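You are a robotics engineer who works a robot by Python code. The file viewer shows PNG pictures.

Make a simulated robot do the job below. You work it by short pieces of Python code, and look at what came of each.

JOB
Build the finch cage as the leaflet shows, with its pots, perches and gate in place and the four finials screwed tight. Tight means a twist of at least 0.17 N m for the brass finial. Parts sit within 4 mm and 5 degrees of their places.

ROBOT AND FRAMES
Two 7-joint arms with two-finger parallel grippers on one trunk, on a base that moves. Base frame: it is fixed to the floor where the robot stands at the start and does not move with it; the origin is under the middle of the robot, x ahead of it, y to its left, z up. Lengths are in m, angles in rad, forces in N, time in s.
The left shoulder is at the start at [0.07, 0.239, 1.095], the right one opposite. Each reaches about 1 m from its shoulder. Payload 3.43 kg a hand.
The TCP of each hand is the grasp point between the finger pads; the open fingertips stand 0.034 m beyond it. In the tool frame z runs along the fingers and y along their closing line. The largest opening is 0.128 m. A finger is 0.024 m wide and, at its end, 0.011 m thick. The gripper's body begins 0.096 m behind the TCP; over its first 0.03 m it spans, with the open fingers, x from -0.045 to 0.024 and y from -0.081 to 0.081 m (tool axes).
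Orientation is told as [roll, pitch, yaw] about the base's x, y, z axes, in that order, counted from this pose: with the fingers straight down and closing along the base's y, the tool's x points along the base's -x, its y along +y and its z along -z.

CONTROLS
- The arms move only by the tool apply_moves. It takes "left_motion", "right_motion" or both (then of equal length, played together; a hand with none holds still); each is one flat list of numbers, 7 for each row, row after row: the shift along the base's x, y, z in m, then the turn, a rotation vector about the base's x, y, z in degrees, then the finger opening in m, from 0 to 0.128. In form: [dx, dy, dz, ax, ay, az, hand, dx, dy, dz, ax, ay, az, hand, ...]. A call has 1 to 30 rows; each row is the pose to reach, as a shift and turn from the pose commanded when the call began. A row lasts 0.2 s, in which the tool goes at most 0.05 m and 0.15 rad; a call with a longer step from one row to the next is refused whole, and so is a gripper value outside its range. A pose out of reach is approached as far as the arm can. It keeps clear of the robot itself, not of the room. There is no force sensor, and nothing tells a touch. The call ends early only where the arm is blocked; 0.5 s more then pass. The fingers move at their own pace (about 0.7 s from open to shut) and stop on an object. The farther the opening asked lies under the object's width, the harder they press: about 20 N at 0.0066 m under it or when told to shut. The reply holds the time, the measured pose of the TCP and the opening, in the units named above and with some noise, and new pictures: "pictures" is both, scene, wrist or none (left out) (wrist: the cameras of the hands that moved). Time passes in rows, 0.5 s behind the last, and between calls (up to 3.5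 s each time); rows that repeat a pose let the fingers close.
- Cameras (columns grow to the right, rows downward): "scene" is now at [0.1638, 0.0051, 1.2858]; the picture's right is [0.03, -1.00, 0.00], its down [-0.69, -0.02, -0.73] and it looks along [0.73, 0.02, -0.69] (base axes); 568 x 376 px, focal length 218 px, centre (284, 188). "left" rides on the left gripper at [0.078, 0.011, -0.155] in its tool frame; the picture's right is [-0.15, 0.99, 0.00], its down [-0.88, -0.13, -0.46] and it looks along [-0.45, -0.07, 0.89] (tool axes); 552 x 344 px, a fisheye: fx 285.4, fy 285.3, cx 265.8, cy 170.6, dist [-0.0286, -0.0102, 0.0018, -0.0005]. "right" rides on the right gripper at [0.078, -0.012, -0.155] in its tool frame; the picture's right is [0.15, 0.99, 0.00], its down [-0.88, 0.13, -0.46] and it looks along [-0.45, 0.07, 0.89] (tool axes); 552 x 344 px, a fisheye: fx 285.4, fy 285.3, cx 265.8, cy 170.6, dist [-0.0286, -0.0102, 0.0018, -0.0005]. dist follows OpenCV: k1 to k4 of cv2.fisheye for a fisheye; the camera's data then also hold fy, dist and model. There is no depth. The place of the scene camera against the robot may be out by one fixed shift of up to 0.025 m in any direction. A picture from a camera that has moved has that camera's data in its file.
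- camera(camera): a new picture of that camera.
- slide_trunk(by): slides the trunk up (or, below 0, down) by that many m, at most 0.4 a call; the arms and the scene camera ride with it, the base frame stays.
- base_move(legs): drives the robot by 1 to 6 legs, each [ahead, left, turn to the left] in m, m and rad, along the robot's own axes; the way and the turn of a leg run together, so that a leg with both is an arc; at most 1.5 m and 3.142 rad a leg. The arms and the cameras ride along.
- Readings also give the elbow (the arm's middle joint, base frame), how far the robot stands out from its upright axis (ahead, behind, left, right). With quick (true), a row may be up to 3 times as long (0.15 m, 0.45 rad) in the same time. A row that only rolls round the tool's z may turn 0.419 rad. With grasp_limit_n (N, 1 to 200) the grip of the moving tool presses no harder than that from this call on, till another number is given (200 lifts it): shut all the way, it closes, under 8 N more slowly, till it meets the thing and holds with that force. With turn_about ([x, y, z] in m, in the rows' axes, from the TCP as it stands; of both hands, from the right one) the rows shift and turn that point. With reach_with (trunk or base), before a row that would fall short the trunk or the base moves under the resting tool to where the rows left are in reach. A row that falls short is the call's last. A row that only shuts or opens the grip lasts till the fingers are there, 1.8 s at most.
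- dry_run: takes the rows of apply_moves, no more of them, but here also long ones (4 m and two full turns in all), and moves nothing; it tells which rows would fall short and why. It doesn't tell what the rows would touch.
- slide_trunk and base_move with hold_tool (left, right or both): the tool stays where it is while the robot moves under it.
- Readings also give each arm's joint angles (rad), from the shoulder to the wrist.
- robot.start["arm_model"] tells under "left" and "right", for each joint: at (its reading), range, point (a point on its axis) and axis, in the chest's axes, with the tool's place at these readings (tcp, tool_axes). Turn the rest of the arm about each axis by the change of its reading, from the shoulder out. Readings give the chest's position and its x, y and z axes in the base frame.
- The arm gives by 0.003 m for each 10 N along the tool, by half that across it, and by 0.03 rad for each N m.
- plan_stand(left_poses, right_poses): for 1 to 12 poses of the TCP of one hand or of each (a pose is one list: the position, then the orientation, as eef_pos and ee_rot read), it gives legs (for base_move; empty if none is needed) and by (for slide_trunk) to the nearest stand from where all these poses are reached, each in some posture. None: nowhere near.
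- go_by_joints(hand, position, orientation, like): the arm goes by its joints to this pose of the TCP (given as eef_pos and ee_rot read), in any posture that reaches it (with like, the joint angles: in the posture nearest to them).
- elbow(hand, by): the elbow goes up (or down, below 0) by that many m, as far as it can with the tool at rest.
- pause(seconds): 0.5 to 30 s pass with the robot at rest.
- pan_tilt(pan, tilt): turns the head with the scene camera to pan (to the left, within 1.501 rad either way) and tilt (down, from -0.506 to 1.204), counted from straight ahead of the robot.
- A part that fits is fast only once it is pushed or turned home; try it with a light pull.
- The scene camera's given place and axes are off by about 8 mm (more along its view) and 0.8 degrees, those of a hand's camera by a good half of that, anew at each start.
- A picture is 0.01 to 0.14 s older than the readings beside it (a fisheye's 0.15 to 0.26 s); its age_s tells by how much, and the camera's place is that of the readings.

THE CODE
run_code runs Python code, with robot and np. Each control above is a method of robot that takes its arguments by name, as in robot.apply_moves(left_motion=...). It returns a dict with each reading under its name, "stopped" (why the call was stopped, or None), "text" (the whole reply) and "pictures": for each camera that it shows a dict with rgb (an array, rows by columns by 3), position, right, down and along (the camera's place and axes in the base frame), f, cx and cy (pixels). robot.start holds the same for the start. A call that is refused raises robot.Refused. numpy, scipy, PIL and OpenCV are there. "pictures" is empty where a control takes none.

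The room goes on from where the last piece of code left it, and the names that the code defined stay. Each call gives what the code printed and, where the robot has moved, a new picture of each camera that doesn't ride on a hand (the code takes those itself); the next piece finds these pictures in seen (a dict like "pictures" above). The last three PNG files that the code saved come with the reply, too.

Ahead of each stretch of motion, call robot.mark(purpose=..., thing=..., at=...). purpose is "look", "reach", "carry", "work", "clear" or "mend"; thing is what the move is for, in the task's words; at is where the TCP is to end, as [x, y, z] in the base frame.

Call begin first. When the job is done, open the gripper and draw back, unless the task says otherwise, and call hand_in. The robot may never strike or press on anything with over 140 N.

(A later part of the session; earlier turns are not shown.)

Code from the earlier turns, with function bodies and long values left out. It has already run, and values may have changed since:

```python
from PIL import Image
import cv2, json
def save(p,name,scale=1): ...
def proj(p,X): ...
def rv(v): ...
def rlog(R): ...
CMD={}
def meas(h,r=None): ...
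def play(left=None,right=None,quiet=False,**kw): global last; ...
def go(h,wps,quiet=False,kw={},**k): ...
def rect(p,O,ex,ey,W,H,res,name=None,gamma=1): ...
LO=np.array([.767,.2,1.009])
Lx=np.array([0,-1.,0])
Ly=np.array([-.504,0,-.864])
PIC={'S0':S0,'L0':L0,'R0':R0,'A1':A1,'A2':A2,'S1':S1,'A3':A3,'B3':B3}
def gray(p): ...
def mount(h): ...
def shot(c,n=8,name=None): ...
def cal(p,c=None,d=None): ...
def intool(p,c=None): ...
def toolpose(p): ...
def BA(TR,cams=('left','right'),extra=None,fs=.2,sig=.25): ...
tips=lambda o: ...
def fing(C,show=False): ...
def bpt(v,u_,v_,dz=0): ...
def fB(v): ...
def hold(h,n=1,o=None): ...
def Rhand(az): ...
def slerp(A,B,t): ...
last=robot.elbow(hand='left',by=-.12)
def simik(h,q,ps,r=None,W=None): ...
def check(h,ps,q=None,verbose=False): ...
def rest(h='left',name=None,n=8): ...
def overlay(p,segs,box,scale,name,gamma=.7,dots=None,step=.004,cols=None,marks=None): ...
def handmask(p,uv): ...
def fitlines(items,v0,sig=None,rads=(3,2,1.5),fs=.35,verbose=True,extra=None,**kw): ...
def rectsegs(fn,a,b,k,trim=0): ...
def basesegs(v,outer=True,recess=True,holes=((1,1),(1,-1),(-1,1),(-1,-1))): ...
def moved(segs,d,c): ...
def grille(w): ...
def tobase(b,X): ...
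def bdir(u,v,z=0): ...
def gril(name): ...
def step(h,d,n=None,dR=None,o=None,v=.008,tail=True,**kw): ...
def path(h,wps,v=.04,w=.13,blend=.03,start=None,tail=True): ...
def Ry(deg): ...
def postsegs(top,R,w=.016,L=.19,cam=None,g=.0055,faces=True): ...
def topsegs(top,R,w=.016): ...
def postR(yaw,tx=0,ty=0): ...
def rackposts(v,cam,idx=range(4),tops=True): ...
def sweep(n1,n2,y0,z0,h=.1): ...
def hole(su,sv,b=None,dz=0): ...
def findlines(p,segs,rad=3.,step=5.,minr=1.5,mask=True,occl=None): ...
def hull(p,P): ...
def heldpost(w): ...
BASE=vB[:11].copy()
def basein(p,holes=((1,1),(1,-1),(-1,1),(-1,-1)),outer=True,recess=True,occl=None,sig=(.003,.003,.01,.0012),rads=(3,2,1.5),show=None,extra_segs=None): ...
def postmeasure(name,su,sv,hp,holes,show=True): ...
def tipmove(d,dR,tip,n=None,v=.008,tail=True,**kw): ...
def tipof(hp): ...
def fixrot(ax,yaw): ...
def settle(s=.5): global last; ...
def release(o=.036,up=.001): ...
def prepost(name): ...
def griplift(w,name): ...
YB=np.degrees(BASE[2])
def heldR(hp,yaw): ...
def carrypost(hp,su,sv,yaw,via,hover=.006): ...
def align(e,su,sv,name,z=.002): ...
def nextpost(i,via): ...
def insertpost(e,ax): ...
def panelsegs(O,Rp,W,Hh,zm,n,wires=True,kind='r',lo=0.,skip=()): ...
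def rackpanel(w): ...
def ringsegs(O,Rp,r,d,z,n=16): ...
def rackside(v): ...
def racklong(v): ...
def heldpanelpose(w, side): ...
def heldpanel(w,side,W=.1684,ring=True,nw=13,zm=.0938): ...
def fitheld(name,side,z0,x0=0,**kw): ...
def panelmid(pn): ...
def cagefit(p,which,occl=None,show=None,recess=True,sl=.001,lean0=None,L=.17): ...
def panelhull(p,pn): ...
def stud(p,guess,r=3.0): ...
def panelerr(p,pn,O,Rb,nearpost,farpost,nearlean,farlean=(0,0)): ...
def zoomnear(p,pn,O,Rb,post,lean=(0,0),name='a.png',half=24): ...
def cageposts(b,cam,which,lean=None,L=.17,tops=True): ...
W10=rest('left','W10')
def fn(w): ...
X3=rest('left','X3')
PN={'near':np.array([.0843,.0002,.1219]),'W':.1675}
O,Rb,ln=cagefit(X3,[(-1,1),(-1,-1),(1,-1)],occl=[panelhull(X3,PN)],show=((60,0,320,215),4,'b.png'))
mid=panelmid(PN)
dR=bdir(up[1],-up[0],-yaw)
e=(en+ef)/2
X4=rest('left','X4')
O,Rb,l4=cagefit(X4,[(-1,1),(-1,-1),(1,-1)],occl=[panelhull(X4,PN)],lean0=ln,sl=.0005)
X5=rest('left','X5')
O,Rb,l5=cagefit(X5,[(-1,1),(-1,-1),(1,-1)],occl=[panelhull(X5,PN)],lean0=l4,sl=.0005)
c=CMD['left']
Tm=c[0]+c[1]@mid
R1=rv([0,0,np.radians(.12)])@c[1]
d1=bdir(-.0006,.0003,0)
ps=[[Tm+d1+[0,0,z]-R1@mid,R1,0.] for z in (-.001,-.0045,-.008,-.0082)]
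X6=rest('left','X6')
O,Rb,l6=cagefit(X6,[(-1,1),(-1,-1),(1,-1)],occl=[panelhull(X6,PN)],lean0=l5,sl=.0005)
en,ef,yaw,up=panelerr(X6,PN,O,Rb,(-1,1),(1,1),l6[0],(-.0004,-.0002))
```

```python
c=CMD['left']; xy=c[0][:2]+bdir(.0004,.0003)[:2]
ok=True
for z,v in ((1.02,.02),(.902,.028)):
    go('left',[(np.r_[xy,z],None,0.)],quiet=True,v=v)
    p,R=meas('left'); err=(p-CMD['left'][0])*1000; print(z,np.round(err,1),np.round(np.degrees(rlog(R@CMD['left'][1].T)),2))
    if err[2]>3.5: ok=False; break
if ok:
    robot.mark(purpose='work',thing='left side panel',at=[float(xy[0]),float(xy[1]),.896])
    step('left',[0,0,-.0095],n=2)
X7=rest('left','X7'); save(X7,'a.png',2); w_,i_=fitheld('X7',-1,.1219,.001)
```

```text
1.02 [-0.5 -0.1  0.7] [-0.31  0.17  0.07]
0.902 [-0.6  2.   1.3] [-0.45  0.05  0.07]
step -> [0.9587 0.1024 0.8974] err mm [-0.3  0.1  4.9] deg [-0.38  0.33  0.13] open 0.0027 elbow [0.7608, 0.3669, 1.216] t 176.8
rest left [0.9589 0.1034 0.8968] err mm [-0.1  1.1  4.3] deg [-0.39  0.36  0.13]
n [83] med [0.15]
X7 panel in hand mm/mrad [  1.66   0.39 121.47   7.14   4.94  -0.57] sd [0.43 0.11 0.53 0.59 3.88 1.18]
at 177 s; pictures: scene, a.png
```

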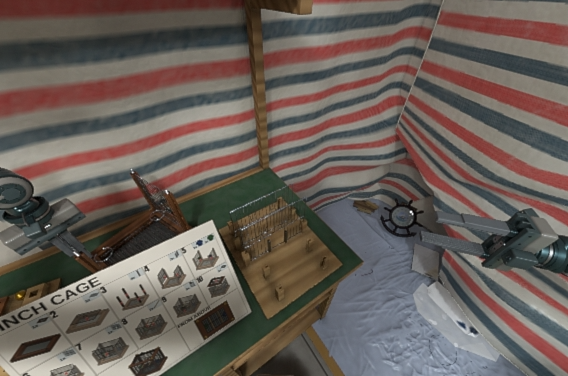

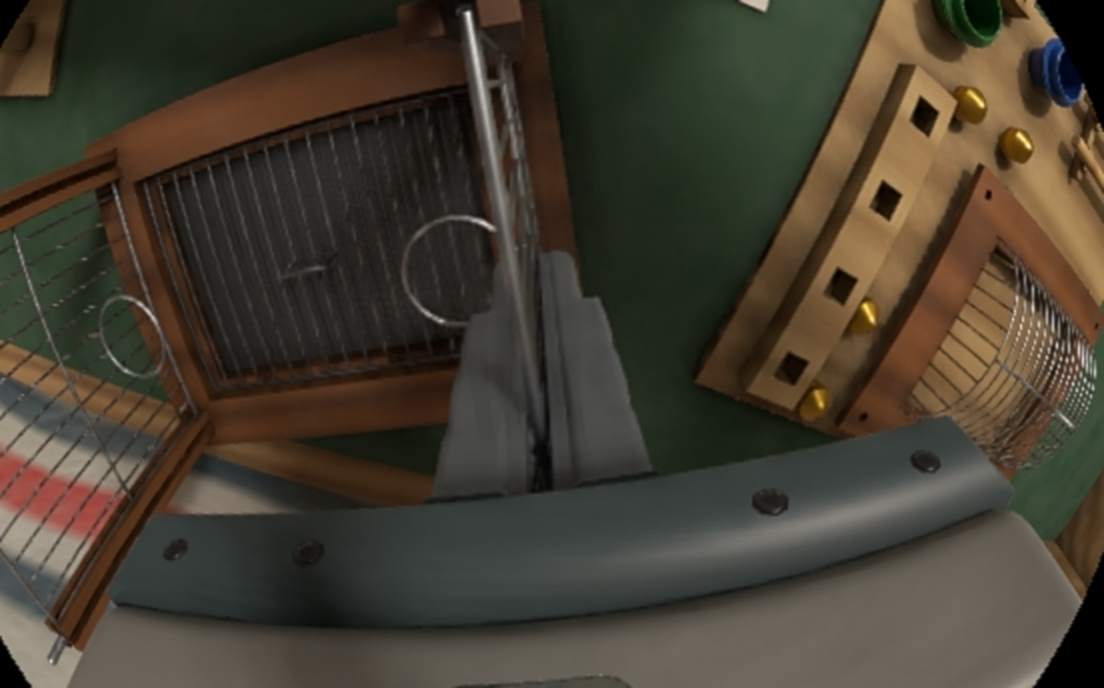

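```python
robot.mark(purpose='clear',thing='left side panel',at=[.959,.102,1.06])
c=CMD['left']; p=c[0]+[0,0,.004]
rel=[[p,c[1],0.0],[p,c[1],.024]]
ps=rel+path('left',[[[p[0],p[1],1.055],None,.024]],start=[p,c[1],.024],v=.035)
check('left',ps)
play(left=ps,quiet=True)
settle()
X8=rest('left','X8'); save(X8,'b.png',2)
q=cal(X8)
ims=[]
for po in ((1,1),(-1,1)):
    u,v=proj(q,bpt(BASE,po[0]*.09,po[1]*.12,.19)).astype(int); v0=max(v-25,0)
    ims.append(overlay(q,[],(u-25,v0,u+25,v0+50),12,None,gamma=.6))
Image.fromarray(np.hstack(ims)).save('a.png')
```

```text
check left: rows 10 shelf gap elbow 0.144 fore 0.080 leaflet gap 0.140 elbow z 1.218..1.240 miss 0.0000 joint margin [1.45 1.05 1.02 0.59 1.18 0.27 1.29] end q [ 1.52  1.5  -1.35  1.91 -1.52  1.73 -1.71] elbow [0.757 0.368 1.24 ]
settled [0.9587 0.1022 1.057 ] err mm [-0.3 -0.1  2. ] deg [-0.3   0.43 -0.05] t 179.8
rest left [0.9585 0.1035 1.0567] err mm [-0.4  1.2  1.7] deg [-0.31  0.28  0.08]
at 180 s; pictures: scene, b.png, a.png
```

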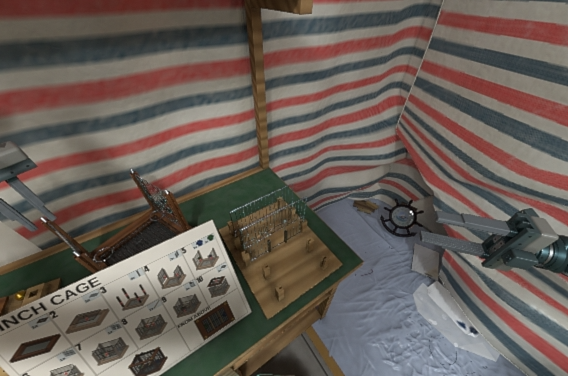

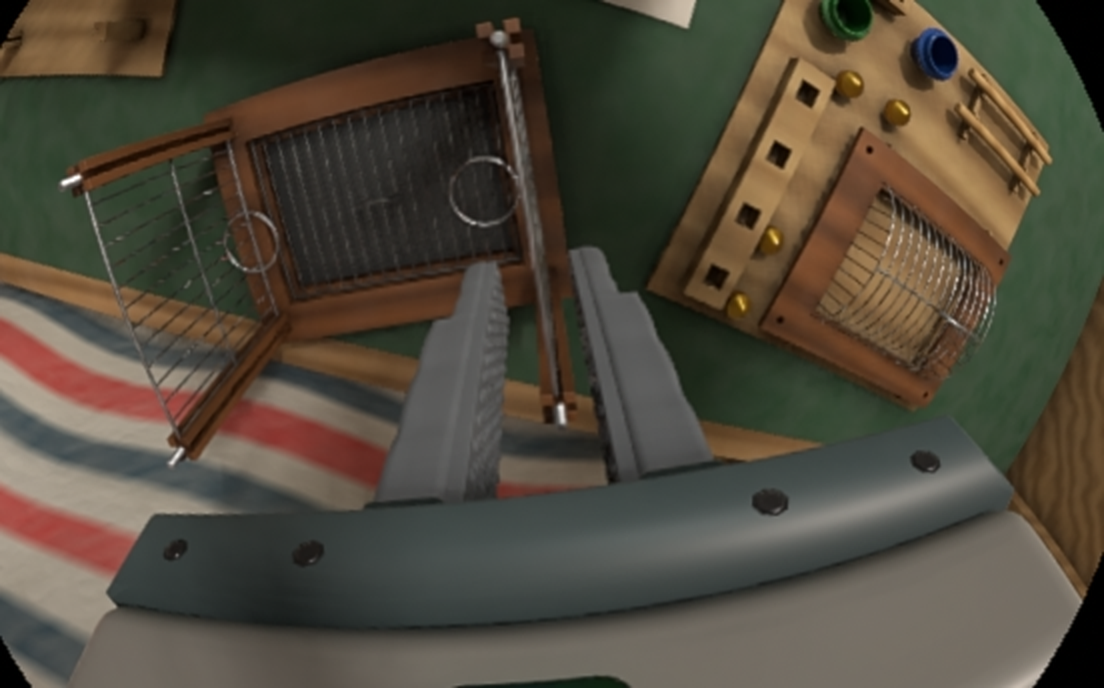

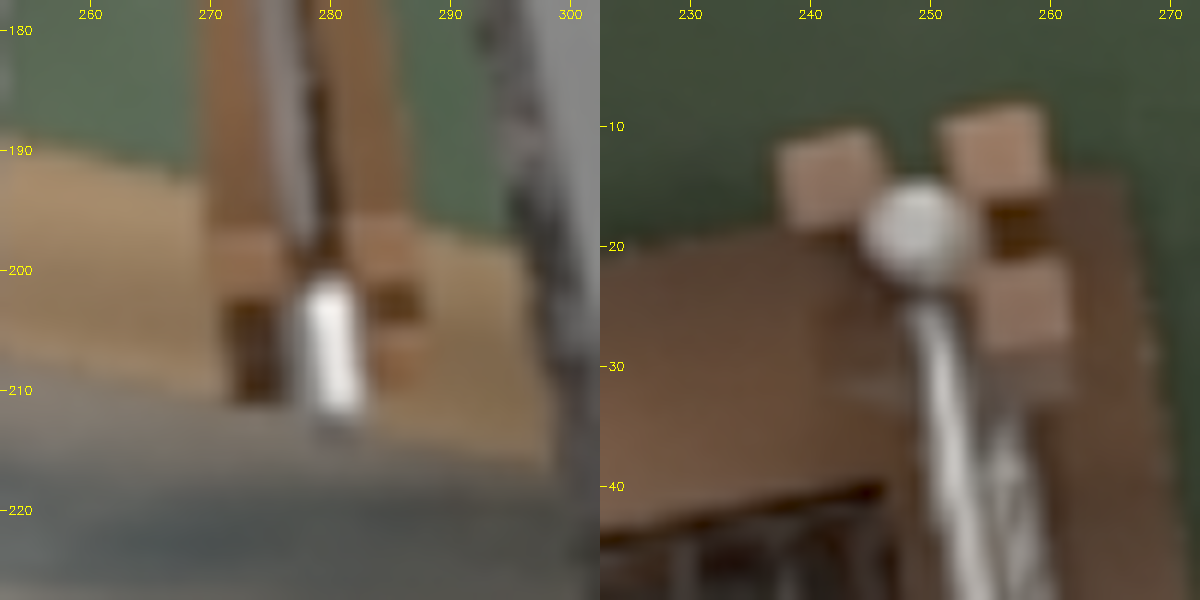

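```python
def views(X,r=.04,names=None,size=300,cols=5,name='a.png',gamma=.6,top=10):
    L=[]
    for nm,p in PIC.items():
        if names and nm not in names: continue
        q=cal(p); d=np.array(X)-q['position']
        if d@q['along']<.02: continue
        uv=proj(q,np.array(X)); H_,W_=q['rgb'].shape[:2]
        if not(8<uv[0]<W_-8 and 8<uv[1]<H_-8): continue
        if p['cam']!='scene' and not handmask(q,uv[None])[0]: continue
        L.append((np.linalg.norm(d)/q['f'],nm,q,d))
    L.sort(key=lambda x:x[0]); ims=[]
    for _,nm,q,d in L[:top]:
        dn=d/np.linalg.norm(d); ex=np.cross(dn,[0,0,1.]); ex/=np.linalg.norm(ex); ey=np.cross(dn,ex)
        im=rect(q,np.array(X)-r*ex-r*ey,ex,ey,2*r,2*r,2*r/size,None,gamma)[:size,:size].copy()
        cv2.putText(im,f'{nm} el{np.degrees(np.arcsin(-dn[2])):.0f} az{np.degrees(np.arctan2(dn[1],dn[0])):.0f} d{np.linalg.norm(d):.2f}',(3,14),0,.45,(255,255,0),1); cv2.drawMarker(im,(size//2,size//2),(255,0,255),cv2.MARKER_CROSS,8,1); ims.append(im)
    while len(ims)%cols: ims.append(np.zeros_like(ims[0]))
    Image.fromarray(np.vstack([np.hstack(ims[i:i+cols]) for i in range(0,len(ims),cols)])).save(name)
    return [l[1] for l in L]
print(views([.74,.32,.77],.05,top=15))
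print(views([.735,.42,.77],.05,top=15,name='b.png'))
```

```text
['Q10', 'Q6', 'Q1', 'Q11', 'Q7', 'P3', 'P2', 'A2', 'Q2', 'P4', 'L0', 'P1', 'L4', 'L4b', 'A1', 'X3', 'L1', 'W9', 'W8', 'L2', 'W10', 'W7', 'W6', 'W5', 'B3', 'W4', 'L8', 'L7', 'L7b', 'L5', 'L6', 'A8', 'A7', 'A9', 'A10', 'S0', 'S2', 'S1']
['Q10', 'Q6', 'Q1', 'Q11', 'Q7', 'X7', 'L0', 'P2', 'P3', 'Q2', 'A2', 'P4', 'P1', 'X8', 'L4', 'L4b', 'L1', 'X6', 'X5', 'X4', 'X3', 'A1', 'P5', 'P5b', 'B3', 'R0', 'W10', 'W7', 'W6', 'W5', 'W4', 'L8', 'L7', 'L7b', 'L5', 'L6', 'A8', 'A7', 'A9', 'A10', 'S0', 'S2', 'S1']
at 180 s; pictures: a.png, b.png
```

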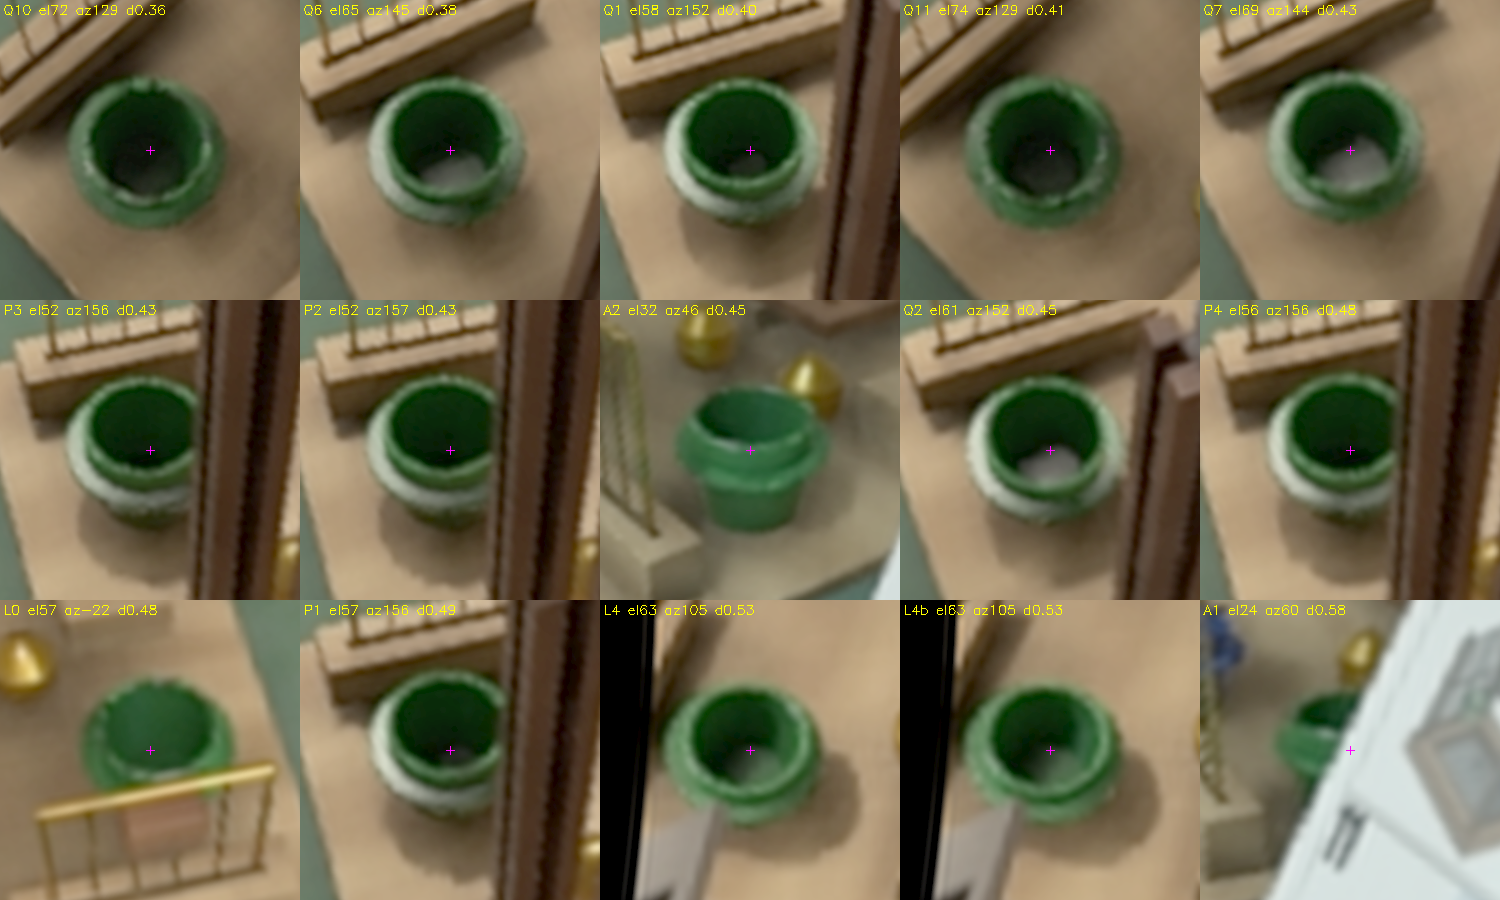

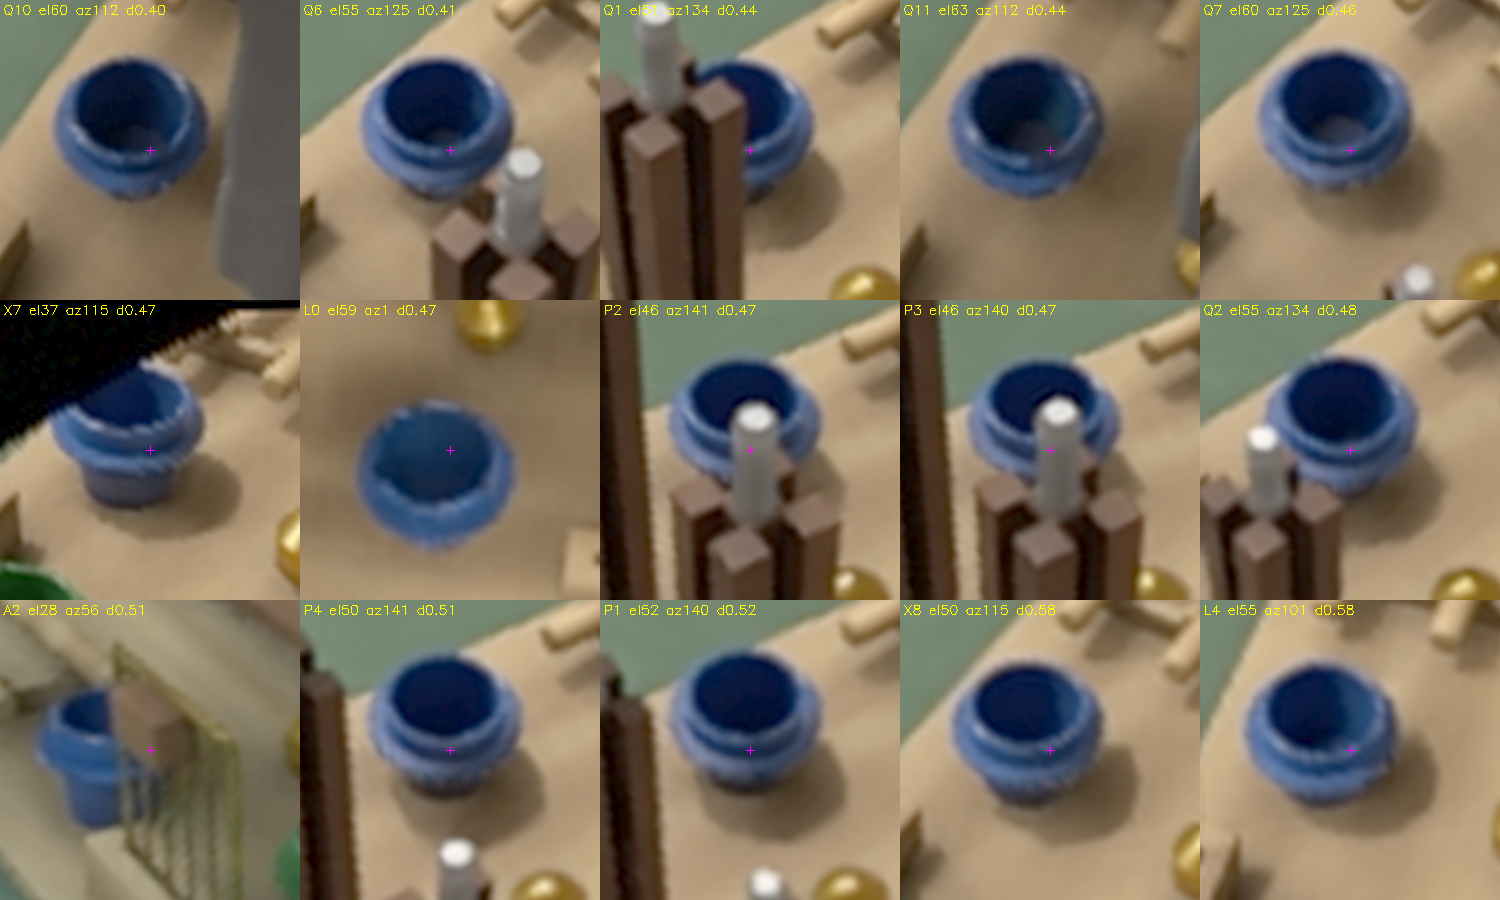

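```python
def circ(C,r,k='e',a0=0,a1=2*np.pi,n=16,R=np.eye(3)):
    P=[np.array(C)+R@[r*np.cos(t),r*np.sin(t),0] for t in np.linspace(a0,a1,n+1)]
    s=1/np.cos((a1-a0)/n/2)**.67; P=[np.array(C)+(p-C)*s for p in P]
    return [(a,b,k) for a,b in zip(P,P[1:])]
def potsegs(xy,g,cam,bottom=False):
    rt,zt,rf,zf,rb=g[:5]; az=np.arctan2(cam[1]-xy[1],cam[0]-xy[0])
    S=circ([*xy,zt],rt)+circ([*xy,zf],rf,'e',az-2.0,az+2.0,12)
    if bottom: S+=circ([*xy,.747],rb,'e',az-1.1,az+1.1,5)
    return S
GP=['Q10','Q6','Q1','Q11','Q7','Q2','A2','L0']; BP=['Q10','Q11','Q7','L0','P4','P1','X8','L4b','X7','X3']
items=[]
for nm in GP:
    q=cal(PIC[nm]); items.append((q,lambda w,q=q,nm=nm:potsegs(w[:2],w[4:],q['position'],nm=='A2')))
for nm in BP:
    q=cal(PIC[nm]); items.append((q,lambda w,q=q,nm=nm:potsegs(w[2:4],w[4:],q['position'],nm=='X7')))
POT,sd,d=fitlines(items,[.7405,.3195,.729,.4255,.019,.780,.0255,.772,.0155],[.003]*4+[.002,.004,.002,.004,.002],rads=(3,2,1.5),step=3.)
print(np.round(POT,4),np.round(sd*1000,2))
ims=[]
for (q,fn),dd,k in list(zip(items,d,[0]*len(GP)+[2]*len(BP))):
    u,v=proj(q,np.r_[POT[k:k+2],.77]).astype(int); u=min(max(u,28),524); v=max(v,28)
    ims.append(overlay(q,fn(POT),(u-28,v-28,u+28,v+28),5,None,step=.003))
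Image.fromarray(np.vstack([np.hstack(ims[i:i+6]) for i in (0,6,12)])).save('a.png')
```

```text
n [41, 36, 31, 34, 27, 26, 33, 23, 26, 28, 27, 26, 28, 27, 28, 28, 31, 26] med [0.22, 0.72, 0.45, 0.43, 0.6, 0.48, 0.35, 0.25, 0.37, 0.22, 0.52, 0.43, 0.26, 0.44, 0.25, 0.19, 0.44, 0.54]
[0.7398 0.3179 0.7244 0.4255 0.0182 0.7845 0.026  0.7728 0.0144] [0.09 0.09 0.1  0.13 0.06 0.17 0.08 0.25 0.36]
at 180 s; pictures: a.png
```

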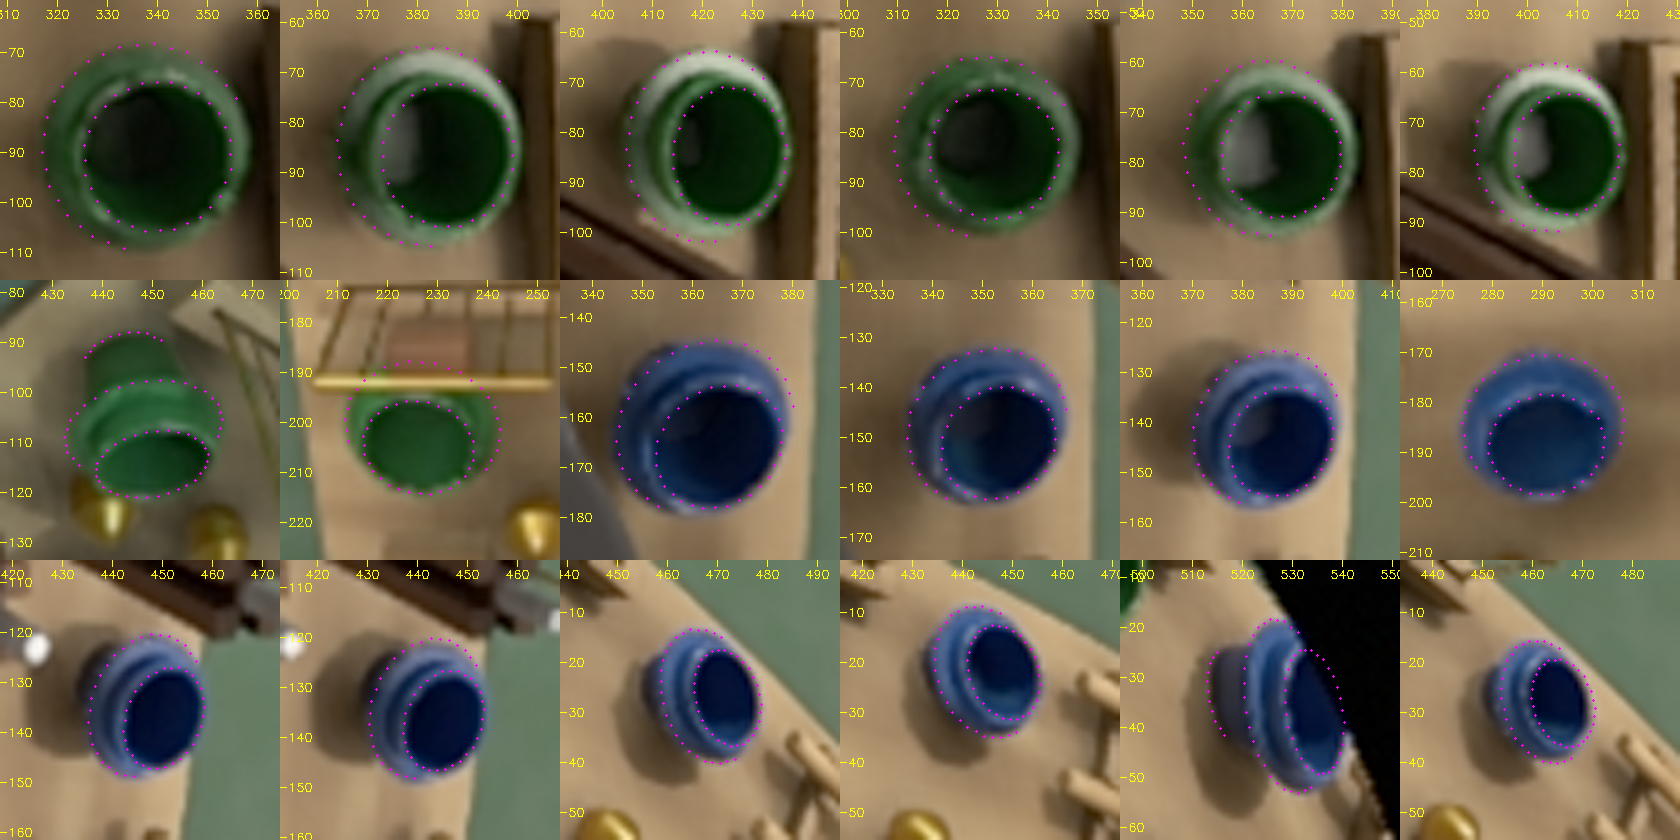

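```python
print(LO,Lx,Ly)
for nm in ['A1','A2','A3','R0','L1','L2','B3','S0']:
    p=PIC[nm]; print(nm,p['cam'],np.round(p['position'],3),np.round(p['along'],2))
im=rect(cal(PIC['A2']),LO,Lx,Ly,.44,.30,.0003,'a.png')
im=rect(cal(PIC['A3']),LO,Lx,Ly,.44,.30,.0003,'b.png')
```

```text
[0.767 0.2   1.009] [ 0. -1.  0.] [-0.504  0.    -0.864]
A1 right [ 0.487 -0.137  1.005] [ 0.94  0.06 -0.35]
A2 right [0.485 0.046 1.005] [ 0.94  0.06 -0.35]
A3 right [0.487 0.047 1.304] [ 0.94  0.06 -0.35]
R0 right [ 0.435 -0.112  1.237] [ 0.45  0.07 -0.89]
L1 left [0.488 0.422 1.304] [ 0.45 -0.07 -0.89]
L2 left [0.319 0.462 1.246] [ 0.37  0.27 -0.89]
B3 left [0.49  0.422 1.472] [ 0.45 -0.07 -0.89]
S0 scene [0.164 0.005 1.286] [ 0.73  0.02 -0.69]
at 180 s; pictures: a.png, b.png
```

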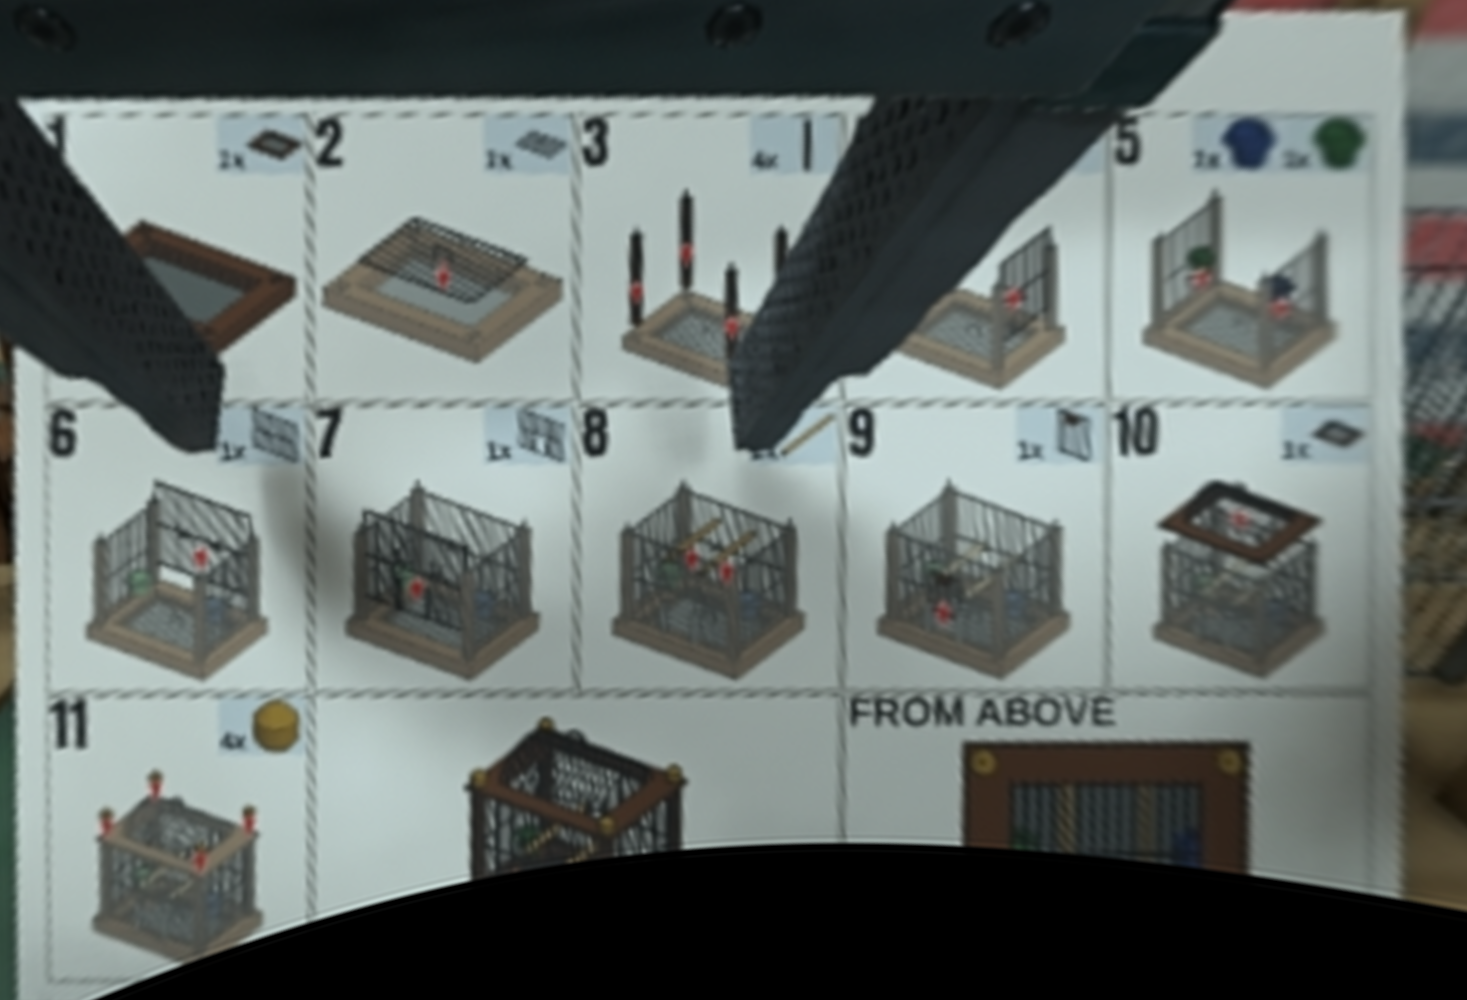

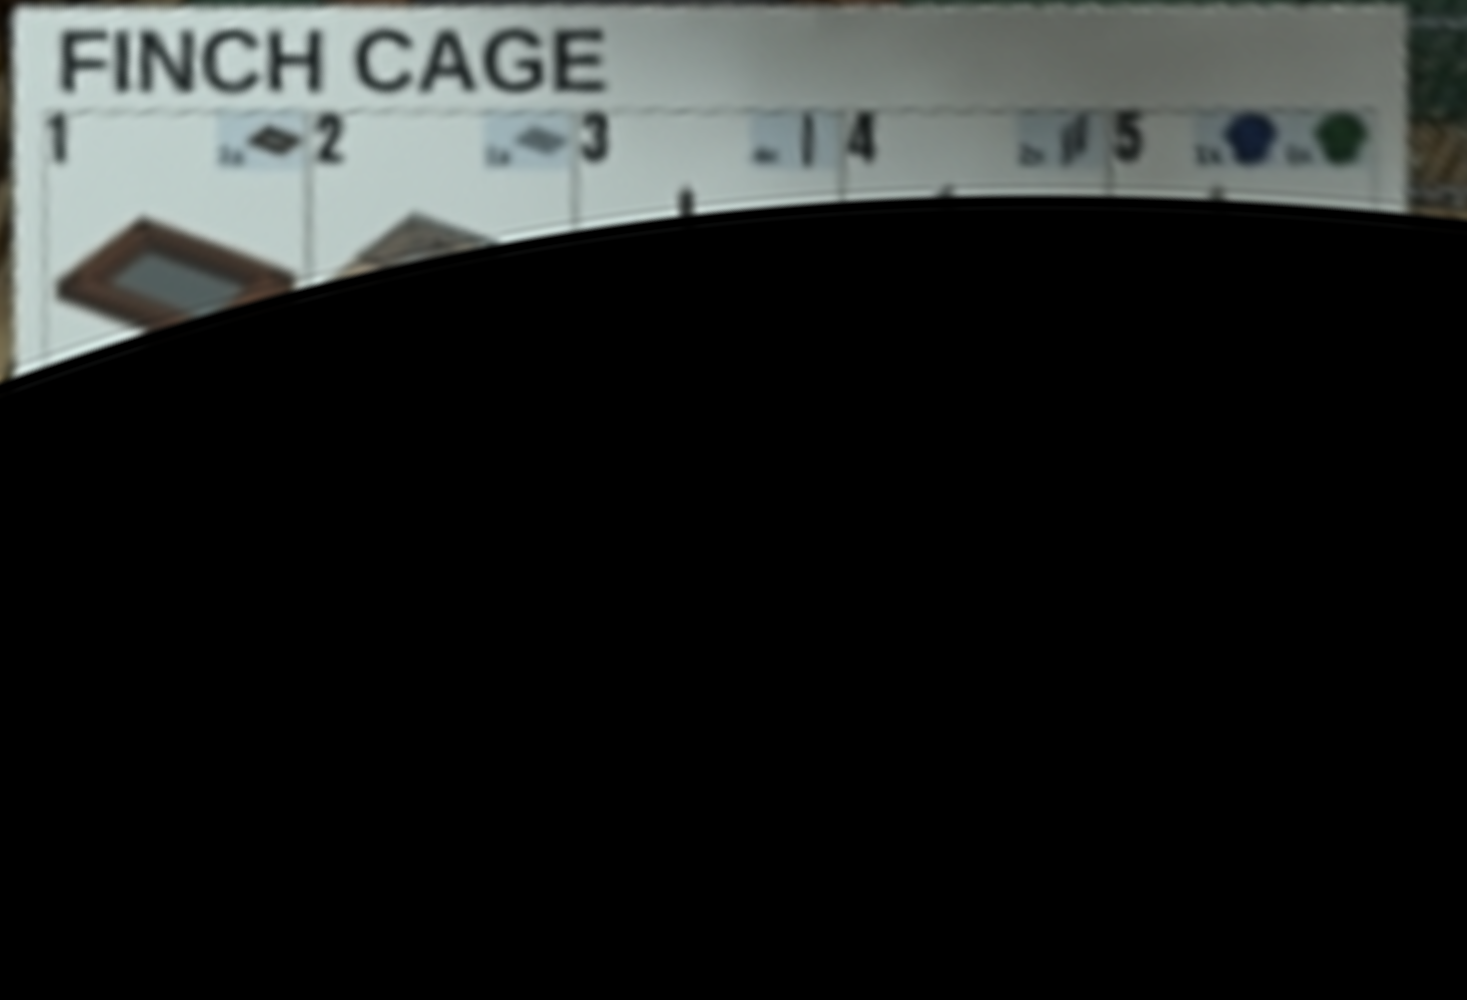

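```python
def Rl(yaw,lean): return Ry(yaw)@rv([0,-np.radians(lean),0])
CP=np.array([0,0,.022])
def at(X,R,cp=CP): return np.array(X,float)-R@cp
Rg=Rl(168,15); Pg=np.r_[POT[:2],.7745]
psA=path('left',[((.86,.25,1.04),Rl(95,5),.05),(at(Pg+[.01,0,.13],Rg),Rg,.072),(at(Pg+[0,0,.045],Rg),Rg,.072)],v=.042,blend=.04)
o=check('left',psA)
RingL=bpt(BASE,0,.09,.0015+.064); Rc=Rl(YB+90,15)
st=[at(Pg,Rg),Rg,0.]
psB=path('left',[(at(Pg+[0,0,.08],Rg),Rg),(at((.85,.26,1.0),Rl(140,15)),Rl(140,15)),(at(np.r_[(RingL+bdir(0,.05))[:2],1.015],Rc),Rc),(at(np.r_[(RingL+bdir(0,-.02))[:2],1.012],Rc),Rc),(at(RingL+bdir(0,-.004,.05),Rc),Rc),(at(RingL+[0,0,.003],Rc),Rc)],start=st,v=.04,blend=.025)
o2=check('left',psB,q=o[-1][0])
for (q_,P_,m),p_ in zip(o2,psB): print(np.round(p_[0],3),np.round(q_,2),np.round(P_[3],3))
```

```text
check left: rows 25 shelf gap elbow 0.149 fore 0.081 leaflet gap 0.085 elbow z 1.237..1.268 miss 0.0000 joint margin [1.5  0.5  0.62 0.36 1.21 0.27 1.36] end q [ 1.34  2.   -1.95  2.08 -1.65  1.25  0.48] elbow [0.573 0.472 1.256]
check left: rows 20 shelf gap elbow 0.130 fore 0.108 leaflet gap 0.074 elbow z 1.177..1.262 miss 0.0000 joint margin [1.51 0.54 0.55 0.4  1.13 0.05 2.51] end q [ 1.2   1.25 -1.48  1.71 -1.74  1.6  -0.06] elbow [0.817 0.289 1.177]
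[0.745 0.317 0.818] [ 1.34  1.96 -2.02  2.05 -1.67  1.18  0.49] [0.586 0.468 1.25 ]
[0.746 0.316 0.857] [ 1.34  2.02 -1.9   2.1  -1.63  1.29  0.47] [0.565 0.473 1.259]
[0.758 0.31  0.892] [ 1.35  2.03 -1.79  2.12 -1.59  1.4   0.43] [0.564 0.474 1.262]
[0.78  0.298 0.922] [ 1.35  1.99 -1.69  2.11 -1.56  1.5   0.37] [0.579 0.47  1.261]
[0.802 0.285 0.952] [ 1.37  1.95 -1.6   2.1  -1.53  1.6   0.31] [0.597 0.464 1.258]
[0.825 0.273 0.982] [ 1.39  1.9  -1.51  2.07 -1.51  1.7   0.24] [0.618 0.457 1.255]
[0.847 0.259 1.011] [ 1.41  1.84 -1.43  2.04 -1.5   1.8   0.17] [0.641 0.447 1.251]
[0.87  0.234 1.024] [ 1.42  1.75 -1.39  2.01 -1.5   1.85  0.12] [0.673 0.43  1.246]
[0.893 0.202 1.027] [ 1.43  1.66 -1.37  1.98 -1.51  1.88  0.08] [0.707 0.409 1.241]
[0.916 0.17  1.031] [ 1.44  1.56 -1.36  1.94 -1.54  1.91  0.03] [0.739 0.384 1.236]
[0.939 0.138 1.034] [ 1.45  1.47 -1.35  1.89 -1.56  1.93 -0.04] [0.768 0.356 1.232]
[0.959 0.104 1.035] [ 1.46  1.37 -1.35  1.83 -1.58  1.95 -0.08] [0.794 0.327 1.228]
[0.975 0.069 1.033] [ 1.46  1.28 -1.35  1.77 -1.59  1.95 -0.06] [0.817 0.296 1.225]
[0.981 0.055 1.011] [ 1.43  1.25 -1.37  1.75 -1.61  1.91 -0.05] [0.824 0.284 1.218]
[0.979 0.059 0.972] [ 1.37  1.26 -1.4   1.75 -1.65  1.83 -0.05] [0.821 0.289 1.207]
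[0.977 0.064 0.933] [ 1.31  1.27 -1.42  1.75 -1.68  1.74 -0.05] [0.818 0.291 1.197]
[0.975 0.068 0.894] [ 1.25  1.26 -1.45  1.73 -1.71  1.66 -0.06] [0.817 0.291 1.186]
[0.974 0.069 0.872] [ 1.22  1.25 -1.47  1.72 -1.73  1.62 -0.06] [0.817 0.289 1.18 ]
[0.974 0.07  0.864] [ 1.2   1.25 -1.47  1.71 -1.74  1.6  -0.06] [0.817 0.289 1.178]
[0.974 0.07  0.863] [ 1.2   1.25 -1.48  1.71 -1.74  1.6  -0.06] [0.817 0.289 1.177]
at 180 s; pictures: none, as the robot has not moved
```

```python
CP=np.array([0,0,.024])
def at(X,R,cp=None): return np.array(X,float)-R@(CP if cp is None else cp)
Rg=Rl(168,13)
robot.mark(purpose='reach',thing='green pot',at=[float(x) for x in at(Pg,Rg)])
psA=path('left',[((.86,.25,1.04),Rl(90,5),.05),(at(Pg+[.02,0,.14],Rg),Rl(160,12),.072),(at(Pg+[0,0,.04],Rg),Rg,.072)],v=.042,w=.14,blend=.04)
check('left',psA); play(left=psA,quiet=True); settle()
Y1=rest('left','Y1'); q=cal(Y1)
fn=lambda w:potsegs(w[:2],POT[4:]+[0,w[2],0,w[2],0],q['position'])
w,sd,d=fitlines([(q,fn)],[*POT[:2],0],[.003,.003,.001],step=4.); print(np.round(w,4))
overlay(q,fn(w),(140,30,400,230),5,'a.png',dots=d[0])
```

```text
check left: rows 23 shelf gap elbow 0.150 fore 0.081 leaflet gap 0.084 elbow z 1.238..1.266 miss 0.0000 joint margin [1.5  0.49 0.59 0.35 1.18 0.27 1.37] end q [ 1.37  2.02 -1.98  2.09 -1.68  1.22  0.48] elbow [0.564 0.474 1.252]
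settled [0.745  0.317  0.8386] err mm [-0.1  0.2  0.7] deg [ 0.09 -0.13 -0.03] t 185.4
rest left [0.7442 0.3177 0.8389] err mm [-1.  1.  1.] deg [ 0.2  -0.17  0.03]
n [51] med [0.27]
[ 0.7392  0.3186 -0.001 ]
at 185 s; pictures: scene, a.png
```

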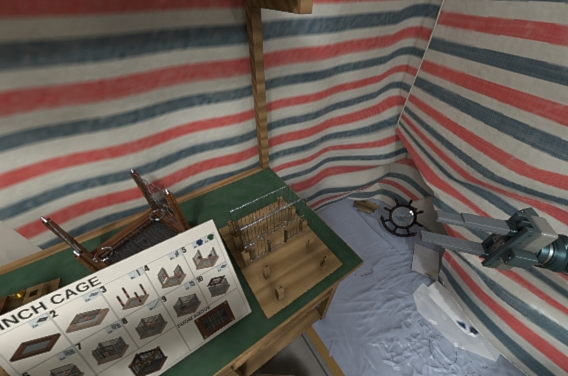

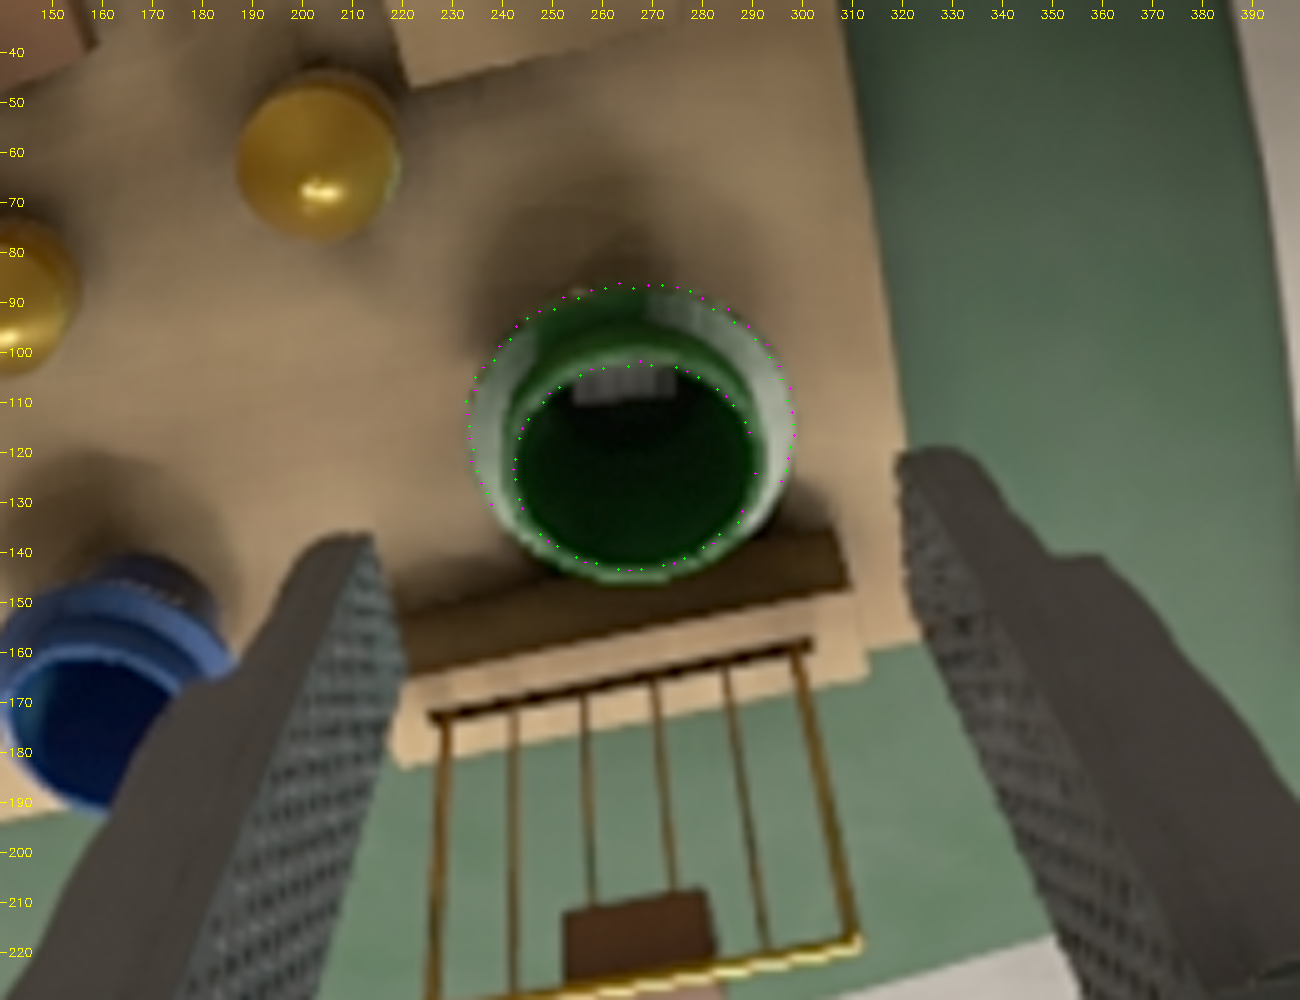

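```python
Pg=np.array([.7398,.3178,.7738]); G=at(Pg,Rg)
ps=path('left',[(G,Rg,.064)],v=.02)+[[G,Rg,.04]]*3
play(left=ps,quiet=True); print('open',last['left_opening'])
robot.mark(purpose='carry',thing='green pot',at=[float(x) for x in at(RingL,Rl(YB+90,13))])
go('left',[(G+[0,0,.035],Rg,.04)],v=.02,quiet=True); settle(); print('open',last['left_opening'])
Y2=rest('left','Y2'); t=intool(Y2)
def heldpot(w,lean):
    R=rv([w[3],w[4],0])@rv([0,np.radians(lean),0])@np.diag([1,-1,-1.])   # pot axes in the tool frame
    C=w[:3]; cam=R.T@(t['position']-C); az=np.arctan2(cam[1],cam[0])
    return circ(C+R@[0,0,POT[5]-POT[7]],POT[4],R=R)+circ(C,POT[6],'e',az-1.2,az+1.2,8,R=R)
w,sd,d=fitlines([(t,lambda w:heldpot(w,13))],[0,0,.0255,0,0],[.003,.001,.003,.03,.1],step=4.,mask=False); print(np.round(w*1000,1),np.round(sd*1000,1))
overlay(t,heldpot(w,13),(190,60,340,210),6,'a.png',dots=d[0])
```

```text
open 0.0505
settled [0.7448 0.3185 0.8324] err mm [-0.3  1.8  0.2] deg [ 0.21 -0.1   0.05] t 189.1
open 0.0505
rest left [0.7446 0.3182 0.8332] err mm [-0.4  1.5  1. ] deg [ 0.24 -0.01  0.11]
n [46] med [0.21]
[  0.6   0.3  25.8   5.1 -10.7] [ 0.3  0.2  0.6 12.  10. ]
at 189 s; pictures: scene, a.png
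```

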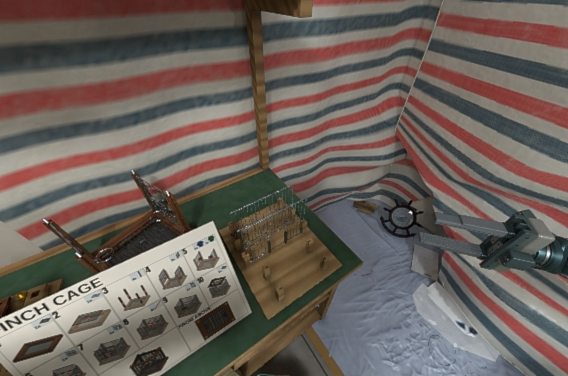

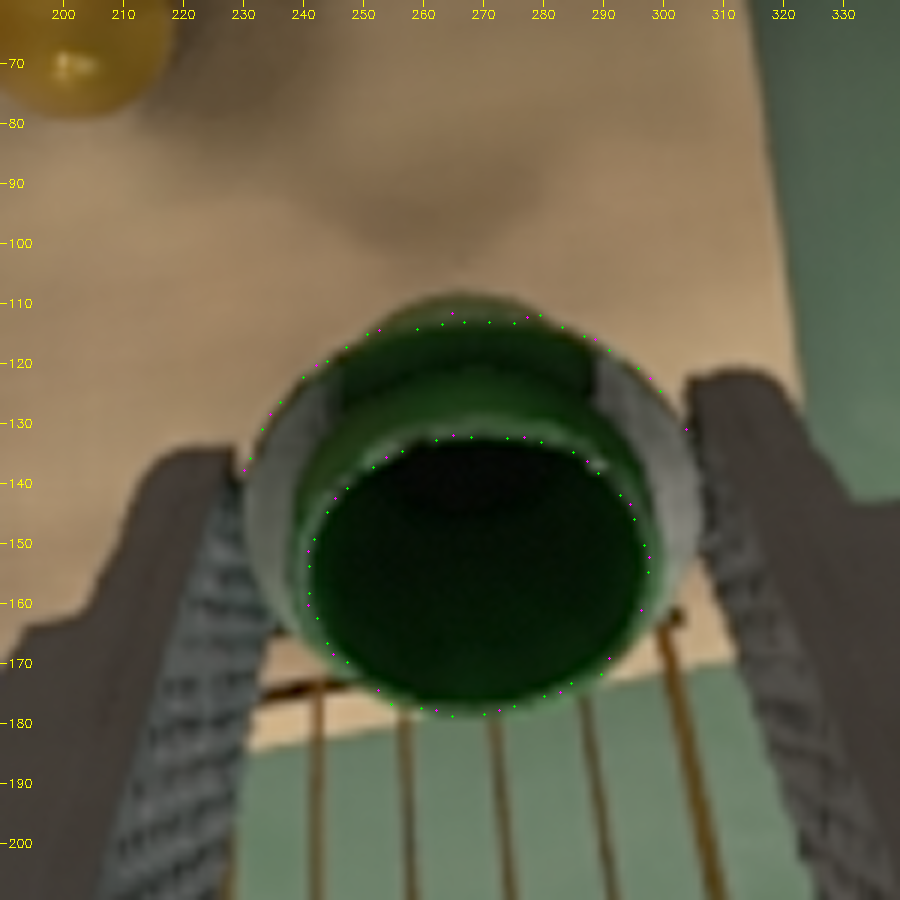

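```python
HPOT=np.array([.0006,.0003,.0258])
def ringfit(ps_,C,show=None):
    items=[(cal(p),lambda w:circ(w[:3],w[3],'rb',n=16)) for p in ps_]
    w,sd,d=fitlines(items,[*C,.0228],[.002,.002,.0005,.0003],rads=(3,2,1.5),step=4.)
    print('ring',np.round(w,4),'d mm (u,v,z)',np.round(rv([0,0,-BASE[2]])@(w[:3]-C)*1000,1)); return w
RingR=bpt(BASE,0,-.09,.0015+.064)
wl_=ringfit([X8],RingL); wr_=ringfit([W10],RingR); ringfit([X8,X3,X4],RingR)
Rc=Rl(YB+90,13)
psB=path('left',[(at(Pg+[0.005,0,.08],Rg,HPOT),Rg),(at((.85,.255,.99),Rl(140,13),HPOT),Rl(140,13)),(at(np.r_[(RingL+bdir(0,.06))[:2],1.008],Rc,HPOT),Rc),(at(np.r_[(RingL+bdir(0,-.02))[:2],1.008],Rc,HPOT),Rc),(at(RingL+bdir(0,-.012,.1),Rc,HPOT),Rc),(at(RingL+bdir(0,-.003,.045),Rc,HPOT),Rc)],v=.04,blend=.02)
check('left',psB)
for p_,R_,_ in psB:
    X=p_+R_@HPOT; print(np.round(rv([0,0,-BASE[2]])@(X-bpt(BASE,0,0))+[0,0,BASE[3]],3))
```

```text
n [15] med [0.07]
ring [0.9697 0.0748 0.8388 0.0227] d mm (u,v,z) [-2.   0.3 -0.1]
n [14] med [0.17]
ring [ 1.0427 -0.0889  0.8389  0.0227] d mm (u,v,z) [-1.   1.1 -0. ]
n [16, 16, 16] med [0.12, 0.17, 0.14]
ring [ 1.0413 -0.0869  0.8388  0.0226] d mm (u,v,z) [-1.5  3.4 -0.1]
check left: rows 18 shelf gap elbow 0.124 fore 0.108 leaflet gap 0.093 elbow z 1.201..1.260 miss 0.0000 joint margin [1.48 0.52 0.62 0.39 1.17 0.11 2.52] end q [ 1.3   1.28 -1.5   1.75 -1.69  1.63 -0.06] elbow [0.814 0.299 1.201]
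[-0.113  0.404  0.828]
[-0.105  0.396  0.863]
[-0.09   0.375  0.892]
[-0.075  0.354  0.921]
[-0.06   0.333  0.95 ]
[-0.045  0.311  0.979]
[-0.033  0.28   0.993]
[-0.024  0.243  0.997]
[-0.014  0.206  1.001]
[-0.005  0.168  1.006]
[-0.     0.13   1.008]
[0.    0.091 1.008]
[-0.     0.072  0.99 ]
[0.    0.077 0.952]
[0.    0.082 0.913]
[0.    0.086 0.892]
[0.    0.087 0.885]
[0.    0.087 0.884]
at 189 s; pictures: none, as the robot has not moved
```

```python
play(left=psB,quiet=True); settle()
Y3=rest('left','Y3'); save(Y3,'b.png',2); q=cal(Y3); t=intool(Y3)
w,sd,d=fitlines([(t,lambda w:heldpot(w,13))],[*HPOT,0,0],[.003,.001,.003,.03,.1],step=4.,mask=False); print(np.round(w*1000,1),np.round(sd*1000,1))
wr=ringfit([Y3],wl_[:3])
overlay(q,circ(wr[:3],wr[3]),(190,40,340,210),6,'a.png')
P,R=toolpose(Y3); print('pot - ring',np.round(rv([0,0,-BASE[2]])@(P+R@w[:3]-wr[:3])*1000,1))
```

```text
settled [0.9747 0.0675 0.9104] err mm [-0.5 -0.4  1.2] deg [-0.19 -0.27 -0.19] t 193.6
rest left [0.976  0.0678 0.9099] err mm [ 0.8 -0.1  0.7] deg [-0.2  -0.39 -0.12]
n [48] med [0.29]
[ -0.4   0.7  27.5 -25.1 -34.9] [ 0.4  0.2  0.7 13.2 10.9]
n [20] med [0.2]
ring [0.9719 0.0732 0.8387 0.0227] d mm (u,v,z) [ 1.4 -2.3 -0.1]
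pot - ring [ 1.1 -0.2 44.4]
at 194 s; pictures: scene, b.png, a.png
```

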